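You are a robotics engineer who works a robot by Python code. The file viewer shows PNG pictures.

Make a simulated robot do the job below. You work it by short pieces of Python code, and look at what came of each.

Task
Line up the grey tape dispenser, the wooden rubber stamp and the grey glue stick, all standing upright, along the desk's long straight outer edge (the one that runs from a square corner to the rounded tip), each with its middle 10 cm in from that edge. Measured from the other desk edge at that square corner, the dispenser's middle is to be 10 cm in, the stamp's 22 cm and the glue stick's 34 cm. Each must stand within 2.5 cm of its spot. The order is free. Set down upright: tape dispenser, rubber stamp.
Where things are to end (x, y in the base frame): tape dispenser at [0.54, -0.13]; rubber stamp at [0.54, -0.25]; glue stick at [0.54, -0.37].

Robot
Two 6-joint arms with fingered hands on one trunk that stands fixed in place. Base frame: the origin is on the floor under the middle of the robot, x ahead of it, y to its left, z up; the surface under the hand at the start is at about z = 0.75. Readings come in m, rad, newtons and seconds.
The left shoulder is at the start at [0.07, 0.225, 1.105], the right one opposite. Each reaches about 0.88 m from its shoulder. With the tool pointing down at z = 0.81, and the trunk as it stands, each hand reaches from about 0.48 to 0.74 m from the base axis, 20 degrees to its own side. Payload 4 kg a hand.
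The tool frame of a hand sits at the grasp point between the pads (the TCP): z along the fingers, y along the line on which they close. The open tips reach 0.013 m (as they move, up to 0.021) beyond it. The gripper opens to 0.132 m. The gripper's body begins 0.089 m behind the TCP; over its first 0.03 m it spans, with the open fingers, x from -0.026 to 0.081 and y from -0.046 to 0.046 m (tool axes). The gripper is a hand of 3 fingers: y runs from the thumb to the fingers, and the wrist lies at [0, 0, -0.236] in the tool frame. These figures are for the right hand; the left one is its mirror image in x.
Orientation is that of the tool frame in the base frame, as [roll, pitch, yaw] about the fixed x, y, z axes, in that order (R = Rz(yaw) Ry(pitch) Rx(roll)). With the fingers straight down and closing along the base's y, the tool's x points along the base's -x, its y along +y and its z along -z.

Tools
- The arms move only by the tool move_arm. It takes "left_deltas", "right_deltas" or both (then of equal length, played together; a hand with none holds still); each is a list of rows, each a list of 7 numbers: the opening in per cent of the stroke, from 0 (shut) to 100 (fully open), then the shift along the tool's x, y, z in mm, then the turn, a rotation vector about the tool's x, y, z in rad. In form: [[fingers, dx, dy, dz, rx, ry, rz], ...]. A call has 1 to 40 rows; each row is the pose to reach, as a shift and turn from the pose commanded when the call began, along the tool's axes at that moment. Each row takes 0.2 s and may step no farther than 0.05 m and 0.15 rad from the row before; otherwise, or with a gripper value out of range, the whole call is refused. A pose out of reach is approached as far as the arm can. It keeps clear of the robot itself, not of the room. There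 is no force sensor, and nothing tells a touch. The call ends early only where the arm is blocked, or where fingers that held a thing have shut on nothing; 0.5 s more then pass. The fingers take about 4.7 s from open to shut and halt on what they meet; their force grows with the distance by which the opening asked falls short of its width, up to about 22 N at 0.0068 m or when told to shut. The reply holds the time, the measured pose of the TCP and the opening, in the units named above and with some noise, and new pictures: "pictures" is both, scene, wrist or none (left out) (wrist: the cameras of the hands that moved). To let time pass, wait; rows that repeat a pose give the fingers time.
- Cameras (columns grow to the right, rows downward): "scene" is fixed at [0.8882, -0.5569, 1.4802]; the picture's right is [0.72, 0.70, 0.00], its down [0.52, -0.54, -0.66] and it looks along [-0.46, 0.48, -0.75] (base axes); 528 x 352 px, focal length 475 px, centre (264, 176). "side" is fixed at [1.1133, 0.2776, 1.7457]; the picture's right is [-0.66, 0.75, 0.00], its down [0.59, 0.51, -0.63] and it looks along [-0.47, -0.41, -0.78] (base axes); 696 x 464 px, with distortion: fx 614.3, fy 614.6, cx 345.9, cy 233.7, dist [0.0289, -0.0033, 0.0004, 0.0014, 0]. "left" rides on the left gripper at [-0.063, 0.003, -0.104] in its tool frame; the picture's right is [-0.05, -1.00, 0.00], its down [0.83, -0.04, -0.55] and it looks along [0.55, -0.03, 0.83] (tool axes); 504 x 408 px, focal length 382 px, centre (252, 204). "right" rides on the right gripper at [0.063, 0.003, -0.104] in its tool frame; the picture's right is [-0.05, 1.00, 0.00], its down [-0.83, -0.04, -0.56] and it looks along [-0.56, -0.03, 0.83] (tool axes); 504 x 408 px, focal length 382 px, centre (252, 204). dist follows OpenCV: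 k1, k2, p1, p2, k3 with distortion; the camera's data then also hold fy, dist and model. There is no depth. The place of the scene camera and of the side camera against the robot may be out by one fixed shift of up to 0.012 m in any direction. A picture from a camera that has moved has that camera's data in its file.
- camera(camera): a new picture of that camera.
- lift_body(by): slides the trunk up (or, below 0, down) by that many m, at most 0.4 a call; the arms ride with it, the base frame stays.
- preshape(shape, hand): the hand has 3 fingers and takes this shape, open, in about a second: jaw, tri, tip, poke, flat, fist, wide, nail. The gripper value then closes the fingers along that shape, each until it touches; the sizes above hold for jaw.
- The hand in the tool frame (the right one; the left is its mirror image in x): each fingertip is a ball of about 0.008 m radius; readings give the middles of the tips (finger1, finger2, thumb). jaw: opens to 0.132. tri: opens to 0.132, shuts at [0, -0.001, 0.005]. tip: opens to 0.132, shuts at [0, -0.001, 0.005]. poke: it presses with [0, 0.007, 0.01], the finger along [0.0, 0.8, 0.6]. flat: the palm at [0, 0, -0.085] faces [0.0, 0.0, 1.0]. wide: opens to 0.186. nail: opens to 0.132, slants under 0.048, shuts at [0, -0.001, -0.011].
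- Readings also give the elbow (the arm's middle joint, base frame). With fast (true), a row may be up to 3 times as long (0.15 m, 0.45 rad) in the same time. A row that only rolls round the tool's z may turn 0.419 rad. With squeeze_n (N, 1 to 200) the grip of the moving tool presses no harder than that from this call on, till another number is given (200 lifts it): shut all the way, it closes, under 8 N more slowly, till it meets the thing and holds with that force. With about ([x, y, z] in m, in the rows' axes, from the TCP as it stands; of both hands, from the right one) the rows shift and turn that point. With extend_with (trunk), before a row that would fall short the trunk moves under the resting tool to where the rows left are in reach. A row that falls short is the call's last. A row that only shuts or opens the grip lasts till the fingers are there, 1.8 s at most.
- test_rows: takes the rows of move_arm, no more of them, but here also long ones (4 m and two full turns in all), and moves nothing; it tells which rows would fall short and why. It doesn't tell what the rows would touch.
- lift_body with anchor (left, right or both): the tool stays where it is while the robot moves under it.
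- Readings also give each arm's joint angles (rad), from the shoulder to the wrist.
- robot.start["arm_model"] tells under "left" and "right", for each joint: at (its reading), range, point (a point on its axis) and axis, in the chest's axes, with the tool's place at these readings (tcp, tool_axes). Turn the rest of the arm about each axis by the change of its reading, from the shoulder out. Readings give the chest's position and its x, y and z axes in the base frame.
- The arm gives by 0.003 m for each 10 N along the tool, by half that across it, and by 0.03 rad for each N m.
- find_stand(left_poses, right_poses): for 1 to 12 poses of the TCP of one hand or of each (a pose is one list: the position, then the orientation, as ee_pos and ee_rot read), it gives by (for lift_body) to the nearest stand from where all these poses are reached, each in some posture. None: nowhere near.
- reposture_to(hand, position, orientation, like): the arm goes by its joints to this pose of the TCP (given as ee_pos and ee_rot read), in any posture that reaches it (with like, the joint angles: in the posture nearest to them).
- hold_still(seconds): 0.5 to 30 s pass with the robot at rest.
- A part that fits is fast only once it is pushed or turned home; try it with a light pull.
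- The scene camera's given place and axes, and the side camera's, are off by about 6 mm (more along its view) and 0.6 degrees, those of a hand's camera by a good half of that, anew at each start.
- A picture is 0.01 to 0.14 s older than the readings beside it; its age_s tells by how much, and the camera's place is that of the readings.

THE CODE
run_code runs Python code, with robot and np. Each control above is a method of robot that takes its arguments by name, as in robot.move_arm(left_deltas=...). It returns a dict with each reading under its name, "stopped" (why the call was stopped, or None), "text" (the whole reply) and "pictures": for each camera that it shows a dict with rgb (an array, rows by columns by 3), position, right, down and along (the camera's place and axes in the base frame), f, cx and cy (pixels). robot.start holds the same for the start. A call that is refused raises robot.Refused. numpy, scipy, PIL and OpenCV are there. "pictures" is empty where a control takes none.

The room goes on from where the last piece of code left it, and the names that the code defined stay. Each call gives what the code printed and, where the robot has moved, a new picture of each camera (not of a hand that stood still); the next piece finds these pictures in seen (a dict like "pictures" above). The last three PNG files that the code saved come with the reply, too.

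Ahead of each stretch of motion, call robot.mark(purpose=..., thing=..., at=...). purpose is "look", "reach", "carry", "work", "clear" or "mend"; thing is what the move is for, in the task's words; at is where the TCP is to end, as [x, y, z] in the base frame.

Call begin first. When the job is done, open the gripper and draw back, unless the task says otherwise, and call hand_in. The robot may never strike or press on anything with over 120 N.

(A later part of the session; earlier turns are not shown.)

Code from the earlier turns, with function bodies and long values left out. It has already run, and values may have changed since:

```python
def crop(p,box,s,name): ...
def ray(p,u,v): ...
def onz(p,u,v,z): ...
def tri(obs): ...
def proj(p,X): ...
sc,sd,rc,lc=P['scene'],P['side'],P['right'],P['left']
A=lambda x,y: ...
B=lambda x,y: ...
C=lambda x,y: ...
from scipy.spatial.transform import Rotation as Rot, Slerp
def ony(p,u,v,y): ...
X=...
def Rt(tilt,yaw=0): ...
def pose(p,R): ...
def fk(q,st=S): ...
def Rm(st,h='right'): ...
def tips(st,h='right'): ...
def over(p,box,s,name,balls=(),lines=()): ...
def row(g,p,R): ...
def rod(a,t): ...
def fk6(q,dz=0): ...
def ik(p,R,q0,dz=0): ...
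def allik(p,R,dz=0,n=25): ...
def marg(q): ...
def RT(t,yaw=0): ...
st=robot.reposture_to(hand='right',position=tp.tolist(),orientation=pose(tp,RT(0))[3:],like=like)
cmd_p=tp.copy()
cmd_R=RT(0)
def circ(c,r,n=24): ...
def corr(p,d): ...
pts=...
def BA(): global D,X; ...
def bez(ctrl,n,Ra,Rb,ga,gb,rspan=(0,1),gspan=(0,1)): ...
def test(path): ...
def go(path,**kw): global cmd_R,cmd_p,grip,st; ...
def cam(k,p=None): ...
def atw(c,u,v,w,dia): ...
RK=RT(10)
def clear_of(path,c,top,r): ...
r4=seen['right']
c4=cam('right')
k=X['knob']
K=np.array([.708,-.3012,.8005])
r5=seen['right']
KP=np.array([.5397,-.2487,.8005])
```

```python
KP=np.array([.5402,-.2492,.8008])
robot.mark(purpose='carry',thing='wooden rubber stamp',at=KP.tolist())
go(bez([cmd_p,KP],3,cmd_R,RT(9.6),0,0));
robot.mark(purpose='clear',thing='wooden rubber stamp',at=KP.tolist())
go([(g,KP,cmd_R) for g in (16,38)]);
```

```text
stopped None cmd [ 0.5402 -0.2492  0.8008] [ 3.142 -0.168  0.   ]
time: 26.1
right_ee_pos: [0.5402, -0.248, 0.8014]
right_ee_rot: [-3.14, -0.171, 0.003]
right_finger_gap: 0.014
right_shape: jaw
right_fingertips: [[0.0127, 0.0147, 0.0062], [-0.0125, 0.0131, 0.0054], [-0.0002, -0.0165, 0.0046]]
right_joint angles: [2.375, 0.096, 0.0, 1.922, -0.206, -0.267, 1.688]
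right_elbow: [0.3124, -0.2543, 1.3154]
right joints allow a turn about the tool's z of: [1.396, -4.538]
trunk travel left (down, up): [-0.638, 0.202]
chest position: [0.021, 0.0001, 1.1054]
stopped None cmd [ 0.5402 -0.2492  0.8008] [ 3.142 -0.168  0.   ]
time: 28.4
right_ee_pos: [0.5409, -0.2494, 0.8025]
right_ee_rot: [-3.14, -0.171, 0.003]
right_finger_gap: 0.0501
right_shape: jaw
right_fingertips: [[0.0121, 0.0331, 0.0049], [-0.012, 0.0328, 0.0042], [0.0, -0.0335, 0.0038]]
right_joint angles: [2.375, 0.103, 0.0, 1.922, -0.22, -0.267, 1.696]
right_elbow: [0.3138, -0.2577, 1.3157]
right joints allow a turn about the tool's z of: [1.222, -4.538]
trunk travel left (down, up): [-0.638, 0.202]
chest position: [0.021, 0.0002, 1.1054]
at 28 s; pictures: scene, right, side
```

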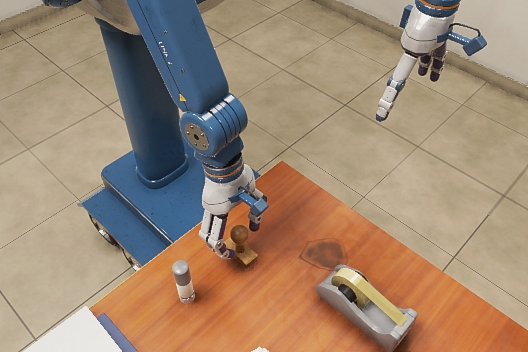

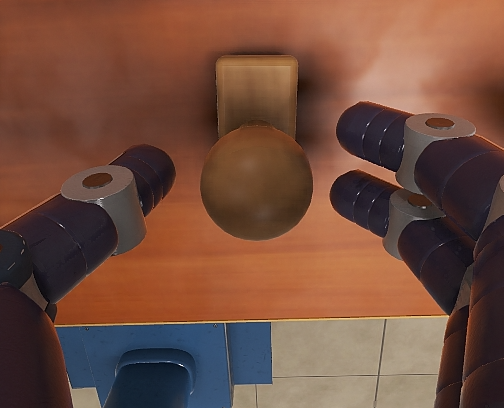

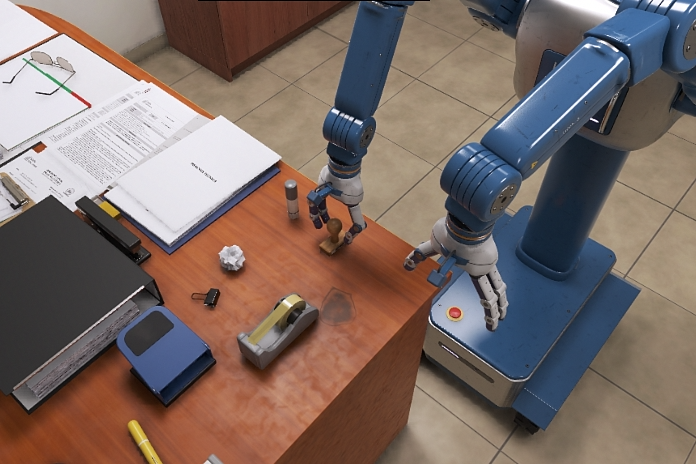

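```python
cs,cd=cam('scene',sc),cam('side',sd)
print('bottom corners',onz(cd,*B(358,996)[1:],.75),onz(cd,*B(642,733)[1:],.75),onz(cd,*B(262,915)[1:],.75),onz(cs,*A(633,303)[1:],.75),onz(cs,*A(905,525)[1:],.75))
print('hand cam',onz(c4,106,138,.75),onz(c4,92,0,.75),onz(cam('right',r5),67,188,.75),onz(cam('right',r5),24,0,.75))
for q in [(345,925),(375,905),(410,905),(450,860),(490,815),(530,765),(570,730),(610,708),(640,700)]: print(q,ony(cd,*B(*q)[1:],-0.160))
for q in [(945,480),(905,465),(865,460),(830,425),(790,378),(750,328),(710,290),(670,272),(635,265)]: print(q,ony(cs,*A(*q)[1:],-0.216))
def RD(t,yaw=0,lean=0): return Rot.from_euler('z',yaw,degrees=True).as_matrix()@Rot.from_euler('x',lean,degrees=True).as_matrix()@RT(t)
for t in [12,14,16,18]:
  for yaw in [0,20]:
    ps=[(.56,-.25,.87,0),(.735,-.188,.84,0),(.755,-.188,.773,0),(.755,-.188,.80,0),(.65,-.16,.8,.5),(.58,-.14,.8,.9),(.536,-.13,.795,1),(.536,-.13,.773,1)]
    print(t,yaw,robot.test_rows(right_deltas=[row(60,p[:3],RD(t,yaw*p[3])) for p in ps])['text'].split('\n')[0])
```

```text
bottom corners [ 0.83209861 -0.16302672  0.75      ] [ 0.68759863 -0.16075694  0.75      ] [ 0.83278467 -0.21177681  0.75      ] [ 0.692475   -0.21717689  0.75      ] [ 0.82732135 -0.21607496  0.75      ]
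hand cam [ 0.68363438 -0.21400992  0.75      ] [ 0.75443673 -0.22075184  0.75      ] [ 0.68428803 -0.21534095  0.75      ] [ 0.76096096 -0.21719822  0.75      ]
(345, 925) [ 0.8329 -0.16    0.8072]
(375, 905) [ 0.8195 -0.16    0.8024]
(410, 905) [ 0.8054 -0.16    0.7826]
(450, 860) [ 0.7853 -0.16    0.7871]
(490, 815) [ 0.765  -0.16    0.7916]
(530, 765) [ 0.7442 -0.16    0.7992]
(570, 730) [ 0.7239 -0.16    0.7977]
(610, 708) [ 0.7037 -0.16    0.7879]
(640, 700) [ 0.6883 -0.16    0.7748]
(945, 480) [ 0.8324 -0.216   0.8014]
(905, 465) [ 0.8177 -0.216   0.7903]
(865, 460) [ 0.8038 -0.216   0.7719]
(830, 425) [ 0.7865 -0.216   0.7763]
(790, 378) [ 0.7657 -0.216   0.7861]
(750, 328) [ 0.7443 -0.216   0.798 ]
(710, 290) [ 0.7242 -0.216   0.8018]
(670, 272) [ 0.7055 -0.216   0.7921]
(635, 265) [ 0.6893 -0.216   0.7769]
12 0 right hand would fall short: row 7, 8 (row 7: the arm would meet the robot's body; short by 0.039 m and 0.0 rad; the last pose is in reach with the trunk moved by 0.1 m; with extend_with the robot looks for a place from which the rows are in reach)
12 20 right hand would fall short: row 7, 8 (row 7: the arm would meet the robot's body; short by 0.013 m and 0.017 rad; the last pose is in reach with the trunk moved by 0.05 m; with extend_with the robot looks for a place from which the rows are in reach)
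14 0 right hand would fall short: row 7, 8 (row 7: the arm would meet the robot's body; short by 0.044 m and 0.0 rad; the last pose is in reach with the trunk moved by 0.1 m; with extend_with the robot looks for a place from which the rows are in reach)
14 20 right hand would fall short: row 7, 8 (row 7: the arm would meet the robot's body; short by 0.014 m and 0.017 rad; the last pose is in reach with the trunk moved by 0.05 m; with extend_with the robot looks for a place from which the rows are in reach)
16 0 right hand would fall short: row 6, 7, 8 (row 6: the arm would meet the robot's body; short by 0.003 m and 0.0 rad; the last pose is in reach with the trunk moved by 0.1 m; with extend_with the robot looks for a place from which the rows are in reach)
16 20 right hand would fall short: row 7, 8 (row 7: the arm would meet the robot's body; short by 0.015 m and 0.017 rad; the last pose is in reach with the trunk moved by 0.05 m; with extend_with the robot looks for a place from which the rows are in reach)
18 0 right hand would fall short: row 6, 7, 8 (row 6: the arm would meet the robot's body; short by 0.008 m and 0.0 rad; the last pose is in reach with the trunk moved by 0.1 m; with extend_with the robot looks for a place from which the rows are in reach)
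18 20 right hand would fall short: row 7, 8 (row 7: the arm would meet the robot's body; short by 0.016 m and 0.017 rad; the last pose is in reach with the trunk moved by 0.05 m; with extend_with the robot looks for a place from which the rows are in reach)
at 28 s; pictures: scene, side
```

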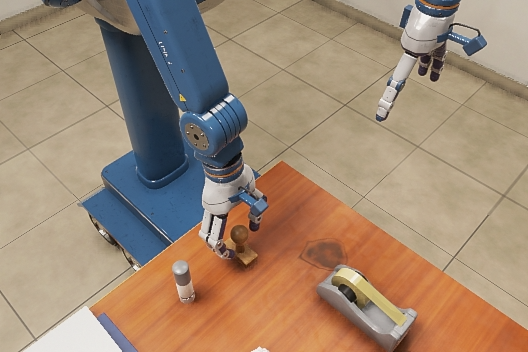

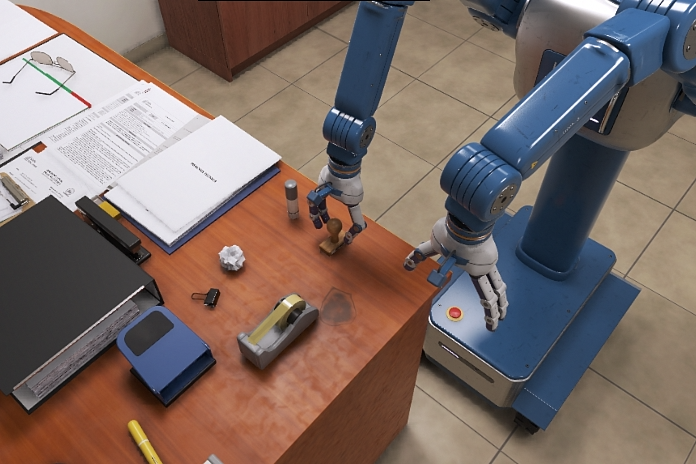

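```python
for t,lean,yaw in [(8,4,0),(10,4,0),(10,6,0),(11,7,0),(12,6,0),(12,8,0),(12,4,10),(12,0,35),(12,0,90)]:
    ps=[(.56,-.25,.87,0),(.745,-.192,.84,0),(.755,-.188,.773,0),(.755,-.188,.80,0),(.65,-.16,.8,.5),(.58,-.14,.8,.9),(.537,-.13,.79,1),(.537,-.13,.773,1),(.55,-.13,.83,1),(.58,-.15,.87,1)]
    q1,e1=ik(np.array([.755,-.188,.773]),RD(t,0,lean),np.array([1.9,0,1,0,-.6,1.6]))
    q2,e2=ik(np.array([.537,-.13,.773]),RD(t,yaw,lean),np.array([2.1,-.3,1.9,.6,-.4,1.2]))
    print(t,lean,yaw,q1.round(2),q2.round(2),robot.test_rows(right_deltas=[row(60,p[:3],RD(t,yaw*p[3],lean)) for p in ps])['text'].split('\n')[0][:150])
```

```text
8 4 0 [ 1.63 -0.03  0.4   0.08 -1.07  1.58] [ 2.3  -0.3   1.85  0.76 -0.33  1.11] right hand would fall short: row 3, 4, 9 (row 3: the arm is stretched; short by 0.057 m and 0.0 rad; another posture of the arm reaches the last pose;
10 4 0 [ 1.71 -0.03  0.56  0.08 -0.95  1.57] [ 2.31 -0.32  1.89  0.9  -0.29  0.98] right hand would fall short: row 3, 4, 7, 9 (row 3: the arm is stretched; short by 0.023 m and 0.0 rad; another posture of the arm reaches the last po
10 6 0 [ 1.71 -0.02  0.57  0.13 -0.95  1.54] [ 2.3  -0.28  1.89  0.96 -0.3   0.9 ] right hand would fall short: row 3, 4 (row 3: the arm is stretched; short by 0.021 m and 0.0 rad; another posture of the arm reaches the last pose; wi
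11 7 0 [ 1.74 -0.01  0.63  0.15 -0.9   1.51] [ 2.3  -0.27  1.91  1.08 -0.29  0.78] right hand would fall short: row 3 (row 3: the arm is stretched; short by 0.007 m and 0.0 rad; another posture of the arm reaches the last pose; with 
12 6 0 [ 1.76 -0.02  0.68  0.13 -0.86  1.53] [ 2.31 -0.3   1.92  1.14 -0.27  0.73] right hand would fall short: row 9 (row 9: the arm would meet the robot's body; short by 0.017 m and 0.0 rad; another posture of the arm reaches the l
12 8 0 [ 1.76 -0.01  0.68  0.18 -0.86  1.49] [ 2.31 -0.26  1.93  1.2  -0.28  0.65] every row is in reach
12 4 10 [ 1.76 -0.04  0.68  0.09 -0.86  1.56] [ 2.31 -0.29  1.91  1.06 -0.28  0.63] every row is in reach
12 0 35 [ 1.76 -0.06  0.67 -0.   -0.86  1.64] [ 2.3  -0.27  1.89  0.98 -0.31  0.25] every row is in reach
12 0 90 [ 1.76 -0.06  0.67 -0.   -0.86  1.64] [ 2.23 -0.15  1.73  0.62 -0.53 -0.42] every row is in reach
at 28 s; pictures: scene, side
```

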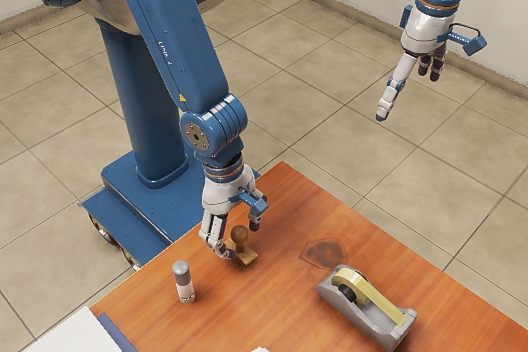

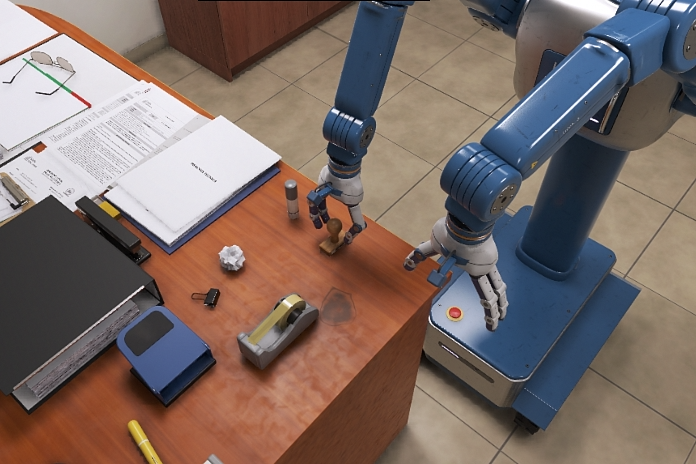

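```python
RDp=RD(12.5,0,7);DG=np.array([.754,-.1895,.777]);Dpre=DG-RDp[:,2]*.075
path=bez([cmd_p,cmd_p+[0,0,.055],cmd_p+[.01,0,.08],cmd_p+[.06,0,.085],Dpre+[-.03,0,.04],Dpre],15,cmd_R,RDp,38,62,rspan=(.3,1),gspan=(0,.6))
cl=clear_of(path,np.array([.54,-.25]),.83,.016);print(cl);assert min(cl)>.005
tr_=robot.test_rows(right_deltas=[row(*x) for x in path+[(60,DG,RDp)]])['text'];print(tr_)
assert tr_.startswith('every')
robot.mark(purpose='reach',thing='grey tape dispenser',at=DG.tolist())
go(path);
```

```text
[0.012, 0.013, 0.015, 0.017, 0.027, 0.04, 0.055, 0.072, 0.091, 0.11, 0.128, 0.144, 0.155, 0.161, 0.163]
every row is in reach
right fingertips at the last pose, as now bent (base frame): [[0.767, -0.222, 0.771], [0.743, -0.221, 0.766], [0.755, -0.155, 0.777]]
stopped None cmd [ 0.7378 -0.1984  0.8497] [-3.016 -0.217 -0.027]
time: 32.5
right_ee_pos: [0.7377, -0.1988, 0.8491]
right_ee_rot: [-3.019, -0.213, -0.028]
right_finger_gap: 0.0803
right_shape: jaw
right_fingertips: [[0.0119, 0.0483, 0.0052], [-0.0124, 0.0493, 0.0057], [-0.0004, -0.0497, 0.0041]]
right_joint angles: [2.016, 0.002, 0.0, 0.941, 0.155, -0.846, 1.494]
right_elbow: [0.3742, -0.2277, 1.2161]
right joints allow a turn about the tool's z of: [1.396, -4.363]
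trunk travel left (down, up): [-0.638, 0.202]
chest position: [0.0211, 0.0003, 1.1054]
at 33 s; pictures: scene, right, side
```

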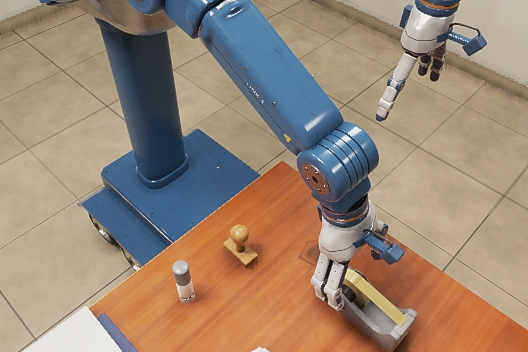

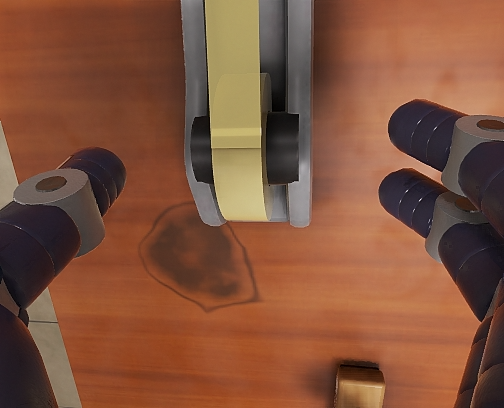

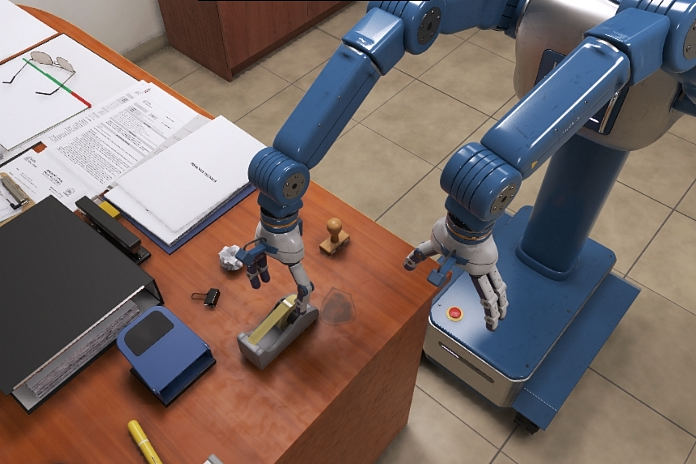

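```python
r6=seen['right'];c6=cam('right')
print('walls',onz(c6,181,0,.783),onz(c6,313,0,.783),onz(c6,184,150,.797),onz(c6,312,150,.797),onz(c6,203,222,.772),onz(c6,311,224,.772))
print('tape',onz(c6,211,135,.82),onz(c6,261,135,.82),onz(c6,205,0,.815),onz(c6,258,0,.815))
print('stamp',tri([(cam('scene'),238.3,231.7),(cam('side'),334,225.5)]))
```

```text
walls [ 0.79607634 -0.16067057  0.783     ] [ 0.79295362 -0.21693323  0.783     ] [ 0.73360068 -0.15950293  0.797     ] [ 0.73310083 -0.21735028  0.797     ] [ 0.68630458 -0.15777917  0.772     ] [ 0.68626465 -0.21790525  0.772     ]
tape [ 0.74484011 -0.17851302  0.82      ] [ 0.7445708  -0.19784377  0.82      ] [ 0.79149968 -0.17896083  0.815     ] [ 0.79045918 -0.19770763  0.815     ]
stamp (array([ 0.5402, -0.2508,  0.8145]), [0.0022, 0.0022])
at 33 s; pictures: none, as the robot has not moved
```

```python
DG=np.array([.7545,-.189,.777])
robot.mark(purpose='reach',thing='grey tape dispenser',at=DG.tolist())
go(bez([cmd_p,DG+[-.008,0,.04],DG],8,cmd_R,RDp,62,56,gspan=(.5,1)));
assert st['stopped'] is None
go([(0,DG,RDp)],squeeze_n=22);
```

```text
stopped None cmd [ 0.7545 -0.189   0.777 ] [-3.016 -0.217 -0.027]
time: 34.4
right_ee_pos: [0.7542, -0.1897, 0.7773]
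right_ee_rot: [-3.019, -0.2, -0.028]
right_finger_gap: 0.0737
right_shape: jaw
right_fingertips: [[0.012, 0.0436, 0.005], [-0.0121, 0.0438, 0.0052], [-0.0003, -0.046, 0.0039]]
right_joint angles: [1.773, -0.014, 0.0, 0.686, 0.155, -0.869, 1.513]
right_elbow: [0.3921, -0.2213, 1.1442]
right joints allow a turn about the tool's z of: [1.396, -4.538]
trunk travel left (down, up): [-0.638, 0.202]
chest position: [0.0211, 0.0003, 1.1054]
stopped None cmd [ 0.7545 -0.189   0.777 ] [-3.016 -0.217 -0.027]
time: 35.9
right_ee_pos: [0.7551, -0.1883, 0.7763]
right_ee_rot: [-3.02, -0.202, -0.028]
right_finger_gap: 0.0529
right_shape: jaw
right_fingertips: [[0.0116, 0.0349, 0.0052], [-0.0122, 0.0348, 0.0052], [0.0002, -0.0356, 0.0041]]
right_joint angles: [1.775, -0.016, 0.0, 0.686, 0.152, -0.867, 1.515]
right_elbow: [0.3921, -0.2213, 1.1442]
right joints allow a turn about the tool's z of: [1.396, -4.538]
trunk travel left (down, up): [-0.638, 0.202]
chest position: [0.0213, 0.0003, 1.1054]
at 36 s; pictures: scene, right, side
```

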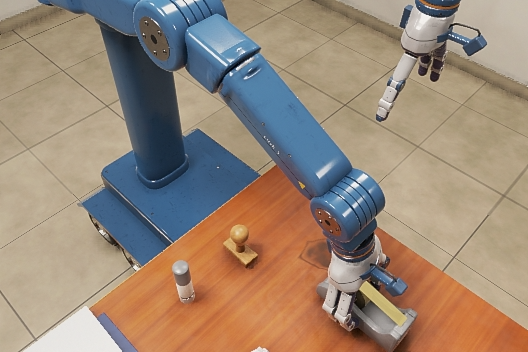

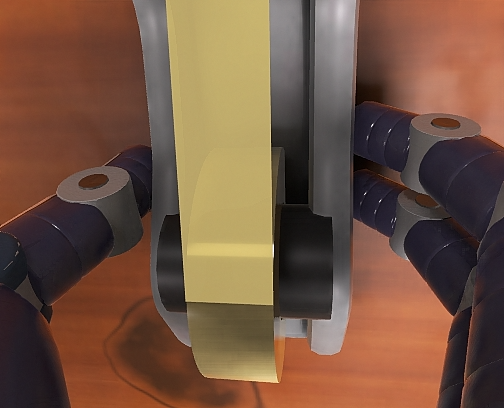

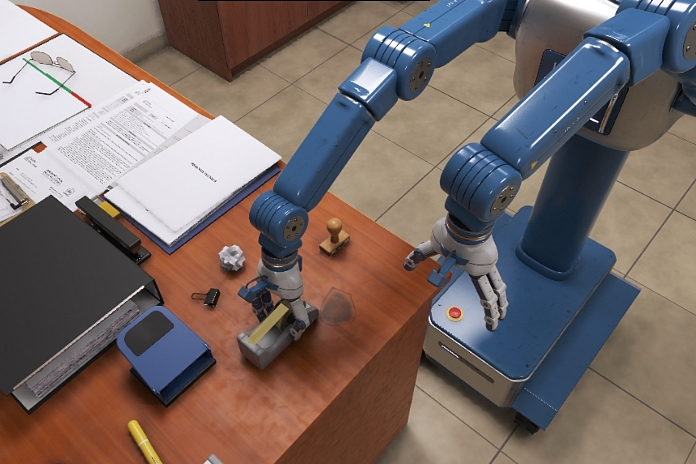

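```python
r7=seen['right']
DP=np.array([.536,-.131,.7765])
robot.mark(purpose='carry',thing='grey tape dispenser',at=DP.tolist())
go(bez([cmd_p,cmd_p+[0,0,.02],cmd_p+[-.008,.002,.03]],5,cmd_R,RD(12,0,7),0,0));
path=bez([cmd_p,cmd_p+[-.05,.015,.008],DP+[.02,0,.035],DP+[0,0,.012]],16,cmd_R,RD(11.7,0,7),0,0)
test(path+[(0,DP,path[-1][2])])
```

```text
stopped None cmd [ 0.7465 -0.187   0.807 ] [-3.017 -0.208 -0.026]
time: 37.4
right_ee_pos: [0.7477, -0.1867, 0.8072]
right_ee_rot: [-3.018, -0.198, -0.021]
right_finger_gap: 0.0526
right_shape: jaw
right_fingertips: [[0.0116, 0.0349, 0.0052], [-0.0122, 0.0348, 0.0052], [0.0002, -0.0356, 0.0041]]
right_joint angles: [1.881, -0.017, 0.0, 0.81, 0.161, -0.857, 1.503]
right_elbow: [0.3864, -0.2184, 1.176]
right joints allow a turn about the tool's z of: [1.396, -4.538]
trunk travel left (down, up): [-0.638, 0.202]
chest position: [0.022, 0.0, 1.1054]
every row is in reach
right fingertips at the last pose, as now bent (base frame): [[0.549, -0.165, 0.77], [0.525, -0.165, 0.765], [0.537, -0.096, 0.777]]
at 37 s; pictures: scene, right, side
```

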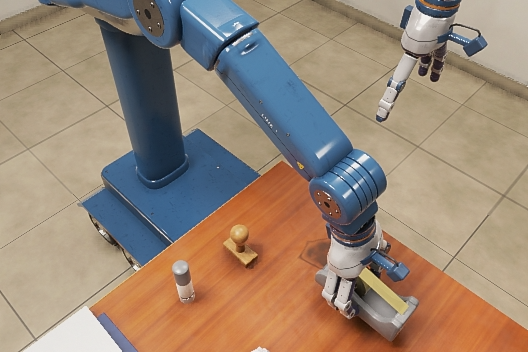

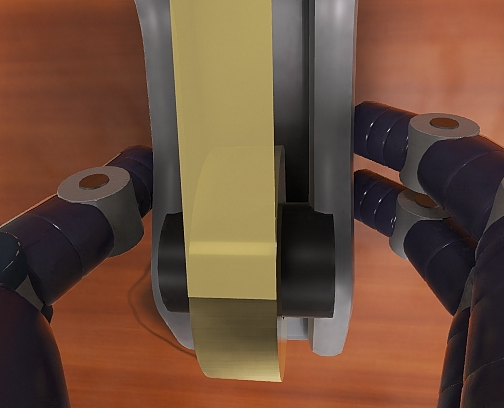

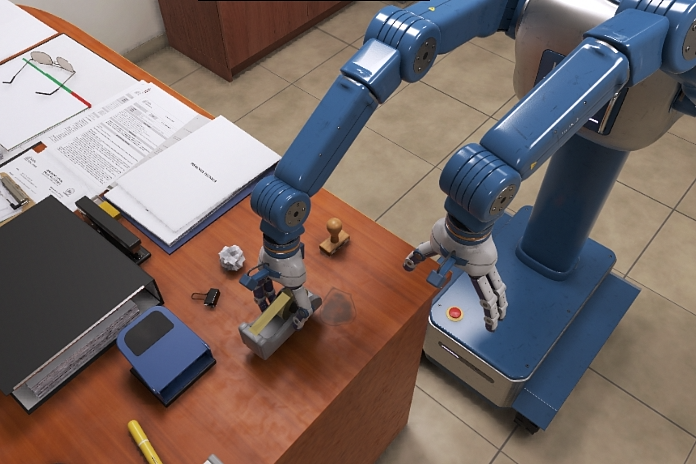

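```python
path=bez([cmd_p,cmd_p+[-.06,.02,.006],DP+[.02,-.002,.034],DP+[0,0,.03],DP+[0,0,.0003]],20,cmd_R,RD(11.7,0,7),0,0)
tr_=robot.test_rows(right_deltas=[row(*x) for x in path])['text'];print(tr_)
assert tr_.startswith('every')
print([x[1].round(3).tolist() for x in path[-6:]])
go(path);
```

```text
every row is in reach
right fingertips at the last pose, as now bent (base frame): [[0.549, -0.165, 0.77], [0.525, -0.165, 0.765], [0.537, -0.096, 0.777]]
[[0.557, -0.135, 0.802], [0.546, -0.133, 0.797], [0.539, -0.132, 0.79], [0.536, -0.131, 0.783], [0.536, -0.131, 0.778], [0.536, -0.131, 0.777]]
stopped None cmd [ 0.536  -0.131   0.7768] [-3.017 -0.203 -0.025]
time: 41.6
right_ee_pos: [0.5363, -0.1307, 0.7791]
right_ee_rot: [-3.022, -0.19, -0.021]
right_finger_gap: 0.0526
right_shape: jaw
right_fingertips: [[0.0116, 0.0349, 0.0052], [-0.0122, 0.0348, 0.0052], [0.0002, -0.0356, 0.0041]]
right_joint angles: [2.325, -0.279, 0.0, 1.92, 1.059, -0.295, 0.798]
right_elbow: [0.3166, -0.1383, 1.2939]
right joints allow a turn about the tool's z of: [2.094, -3.84]
trunk travel left (down, up): [-0.638, 0.202]
chest position: [0.0216, 0.0001, 1.1054]
at 42 s; pictures: scene, right, side
```

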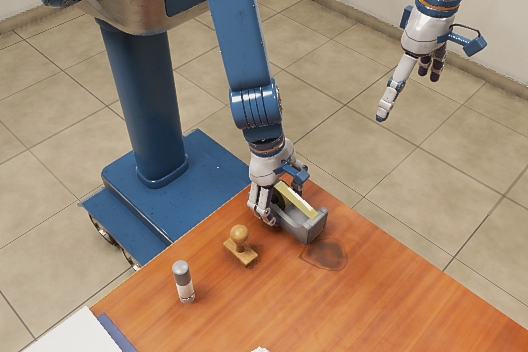

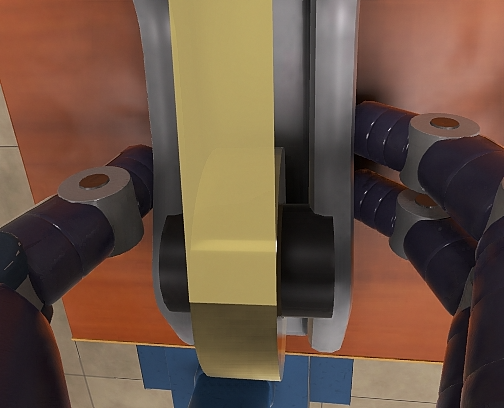

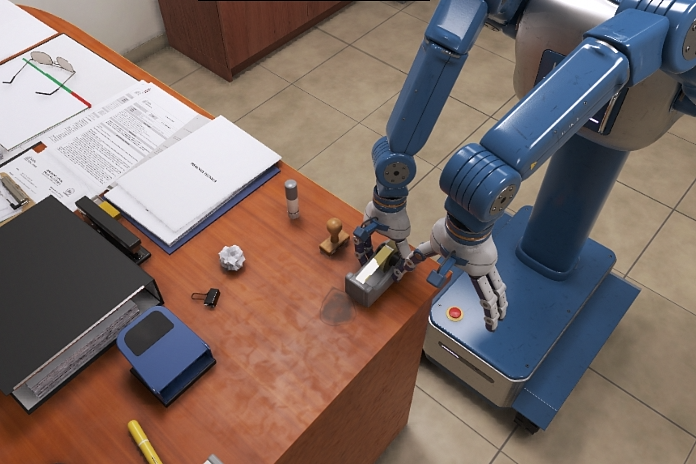

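```python
DP2=np.array([.536,-.131,.7745])
robot.mark(purpose='carry',thing='grey tape dispenser',at=DP2.tolist())
go([(0,DP2,RD(12,0,7))]);
robot.mark(purpose='clear',thing='grey tape dispenser',at=DP2.tolist())
go([(g,DP2,cmd_R) for g in (45,62)]);
E=np.array([.56,-.19,.93])
path=bez([cmd_p,cmd_p+[.005,0,.06],cmd_p+[.015,-.002,.10],cmd_p+[.02,-.008,.135],E],12,cmd_R,RD(2,0,7),62,72,rspan=(0,.7))
test(path)
for g,p,R in path:
    h=g*.00066+.008
    print((p+R@[0,h,.005]).round(3),(p+R@[0,-h,.005]).round(3))
```

```text
stopped None cmd [ 0.536  -0.131   0.7745] [-3.017 -0.208 -0.026]
time: 42.1
right_ee_pos: [0.5357, -0.1303, 0.777]
right_ee_rot: [-3.023, -0.198, -0.023]
right_finger_gap: 0.0526
right_shape: jaw
right_fingertips: [[0.0116, 0.0349, 0.0052], [-0.0122, 0.0348, 0.0052], [0.0002, -0.0356, 0.0041]]
right_joint angles: [2.323, -0.283, 0.0, 1.923, 1.089, -0.286, 0.77]
right_elbow: [0.3157, -0.1333, 1.2948]
right joints allow a turn about the tool's z of: [2.094, -3.84]
trunk travel left (down, up): [-0.638, 0.202]
chest position: [0.021, 0.0001, 1.1055]
stopped None cmd [ 0.536  -0.131   0.7745] [-3.017 -0.208 -0.026]
time: 43.5
right_ee_pos: [0.5365, -0.131, 0.7763]
right_ee_rot: [-3.02, -0.194, -0.024]
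right_finger_gap: 0.0795
right_shape: jaw
right_fingertips: [[0.0116, 0.0491, 0.0057], [-0.0119, 0.049, 0.0045], [0.0001, -0.0485, 0.0045]]
right_joint angles: [2.318, -0.276, 0.0, 1.92, 1.091, -0.286, 0.766]
right_elbow: [0.3164, -0.1374, 1.296]
right joints allow a turn about the tool's z of: [2.094, -3.84]
trunk travel left (down, up): [-0.638, 0.202]
chest position: [0.021, 0.0003, 1.1054]
every row is in reach
right fingertips at the last pose, as now bent (base frame): [[0.572, -0.238, 0.92], [0.548, -0.238, 0.919], [0.56, -0.14, 0.932]]
[ 0.537 -0.18   0.767] [ 0.537 -0.081  0.779]
[ 0.538 -0.18   0.777] [ 0.538 -0.081  0.789]
[ 0.54  -0.181  0.792] [ 0.54  -0.08   0.804]
[ 0.542 -0.182  0.81 ] [ 0.542 -0.08   0.822]
[ 0.545 -0.184  0.831] [ 0.545 -0.081  0.843]
[ 0.549 -0.187  0.853] [ 0.549 -0.084  0.865]
[ 0.552 -0.194  0.874] [ 0.552 -0.089  0.887]
[ 0.555 -0.205  0.892] [ 0.555 -0.099  0.905]
[ 0.558 -0.218  0.905] [ 0.558 -0.111  0.918]
[ 0.559 -0.231  0.913] [ 0.559 -0.123  0.926]
[ 0.56  -0.241  0.917] [ 0.56  -0.132  0.93 ]
[ 0.56  -0.244  0.918] [ 0.56  -0.134  0.932]
at 44 s; pictures: scene, right, side
```

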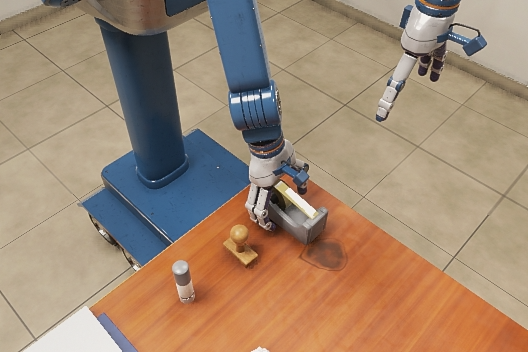

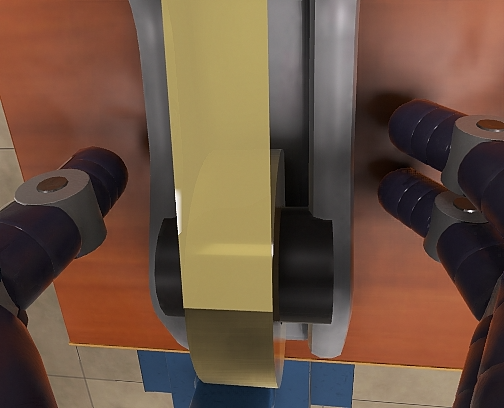

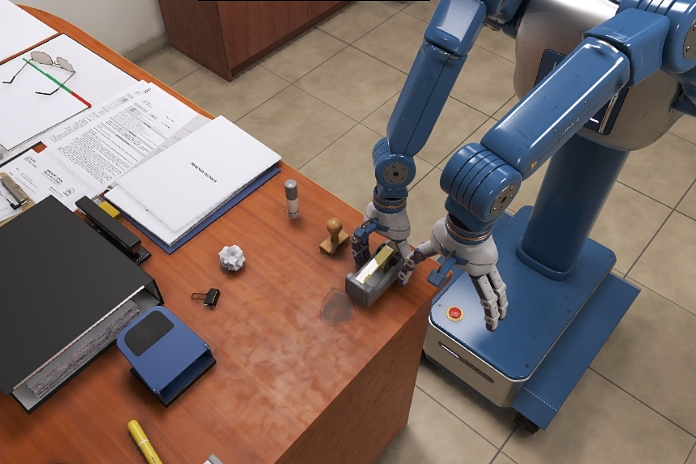

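```python
path=bez([cmd_p,cmd_p+[.005,0,.06],cmd_p+[.015,-.002,.10],cmd_p+[.02,-.008,.135],E],13,cmd_R,RD(2,0,7),62,100,rspan=(0,.7),gspan=(.38,1))
robot.mark(purpose='clear',thing='grey tape dispenser',at=E.tolist())
go(path);
```

```text
stopped None cmd [ 0.56 -0.19  0.93] [-3.019 -0.035 -0.004]
time: 47.0
right_ee_pos: [0.5604, -0.1897, 0.9304]
right_ee_rot: [-3.018, -0.032, -0.006]
right_finger_gap: 0.1317
right_shape: jaw
right_fingertips: [[0.0123, 0.0737, 0.0053], [-0.0122, 0.0739, 0.0048], [0.0005, -0.0746, 0.0036]]
right_joint angles: [2.567, -0.019, 0.0, 1.707, 0.192, -0.815, 1.457]
right_elbow: [0.2717, -0.2157, 1.3615]
right joints allow a turn about the tool's z of: [1.396, -4.363]
trunk travel left (down, up): [-0.638, 0.202]
chest position: [0.0211, 0.0002, 1.1054]
at 47 s; pictures: scene, right, side
```

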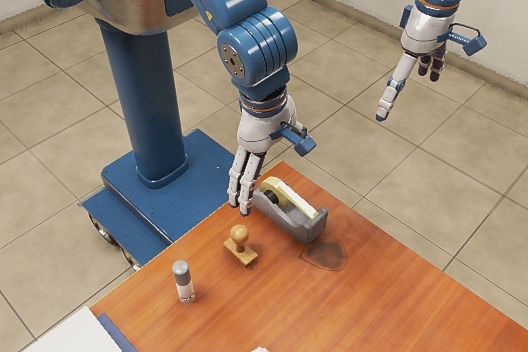

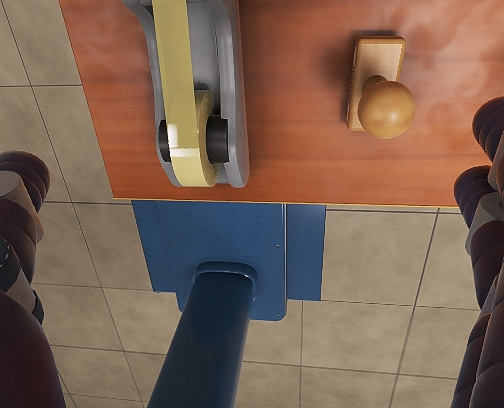

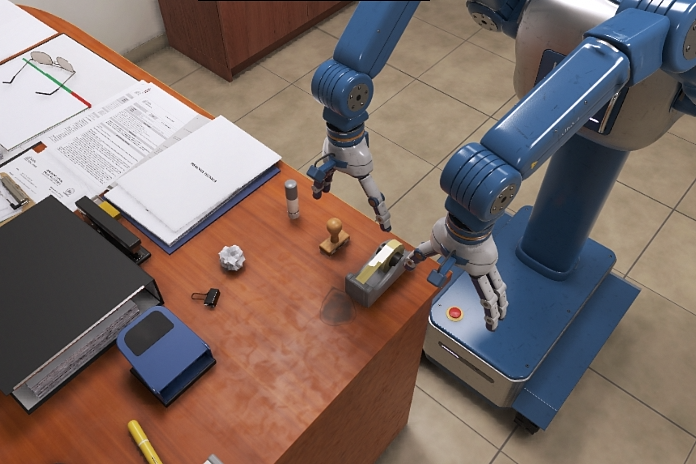

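```python
def rect(c,a,b,z): return [[c[0]+i*a,c[1]+j*b,z] for i,j in ((1,1),(1,-1),(-1,-1),(-1,1),(1,1))]
L=[rect((.54,-.13),.0745,.0285,.75),rect((.54,-.25),.03,.0145,.767),circ([.54,-.37,.75],.0125),circ([.54,-.37,.8455],.0125)]
bl=[([.54,-.25,.813],.016)]
over(cam('scene'),(150,150,350,320),5,'a.png',bl,L)
over(cam('side'),(180,165,440,330),4,'b.png',bl+[(X['ball'],.024)],L)
over(cam('right'),(0,0,504,408),2,'c.png',bl,L)
```

```text
at 47 s; pictures: a.png, b.png, c.png
```

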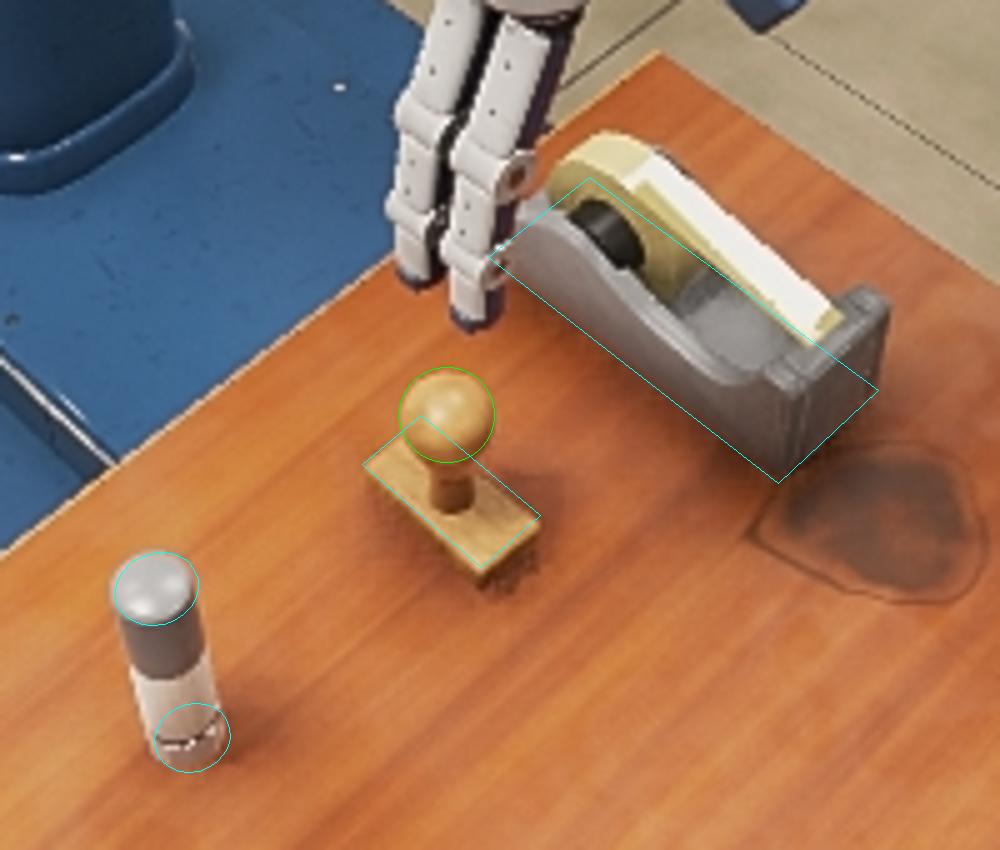

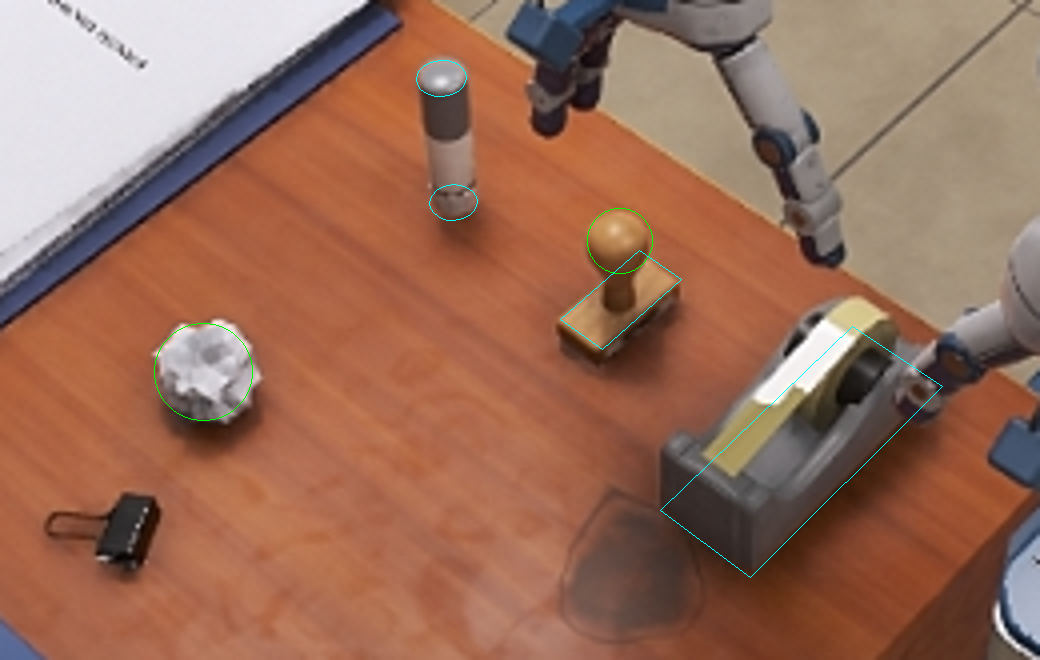

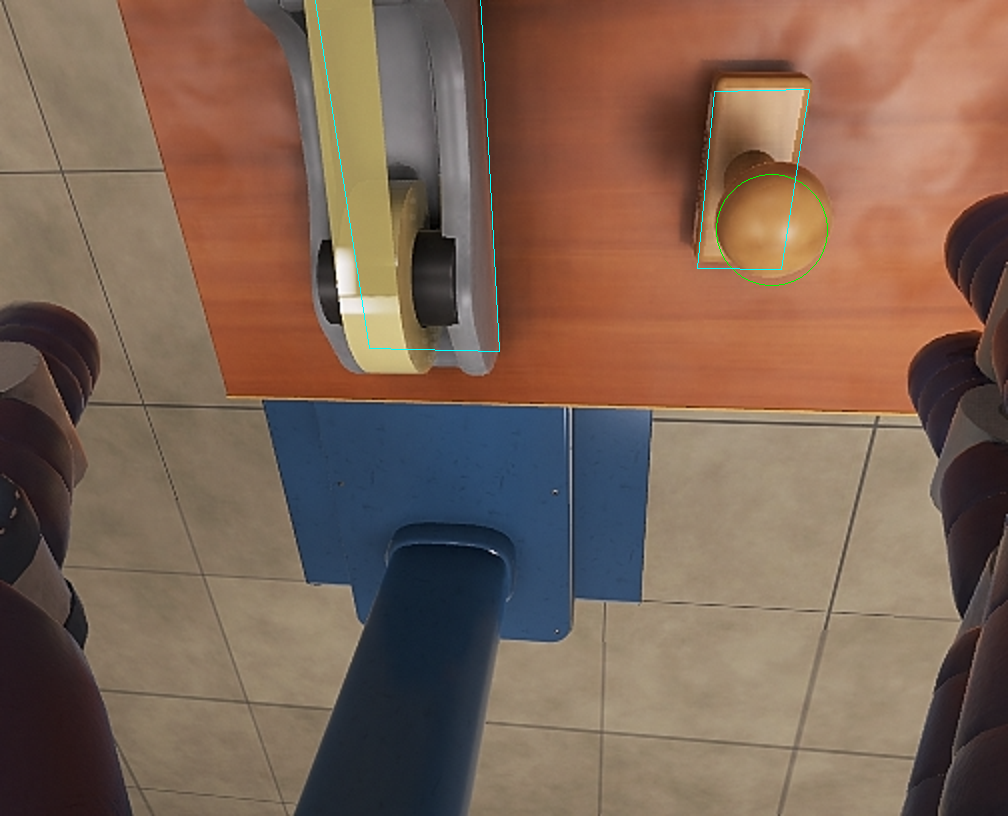

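Request:
hand_in()

```text
Handed in.
```

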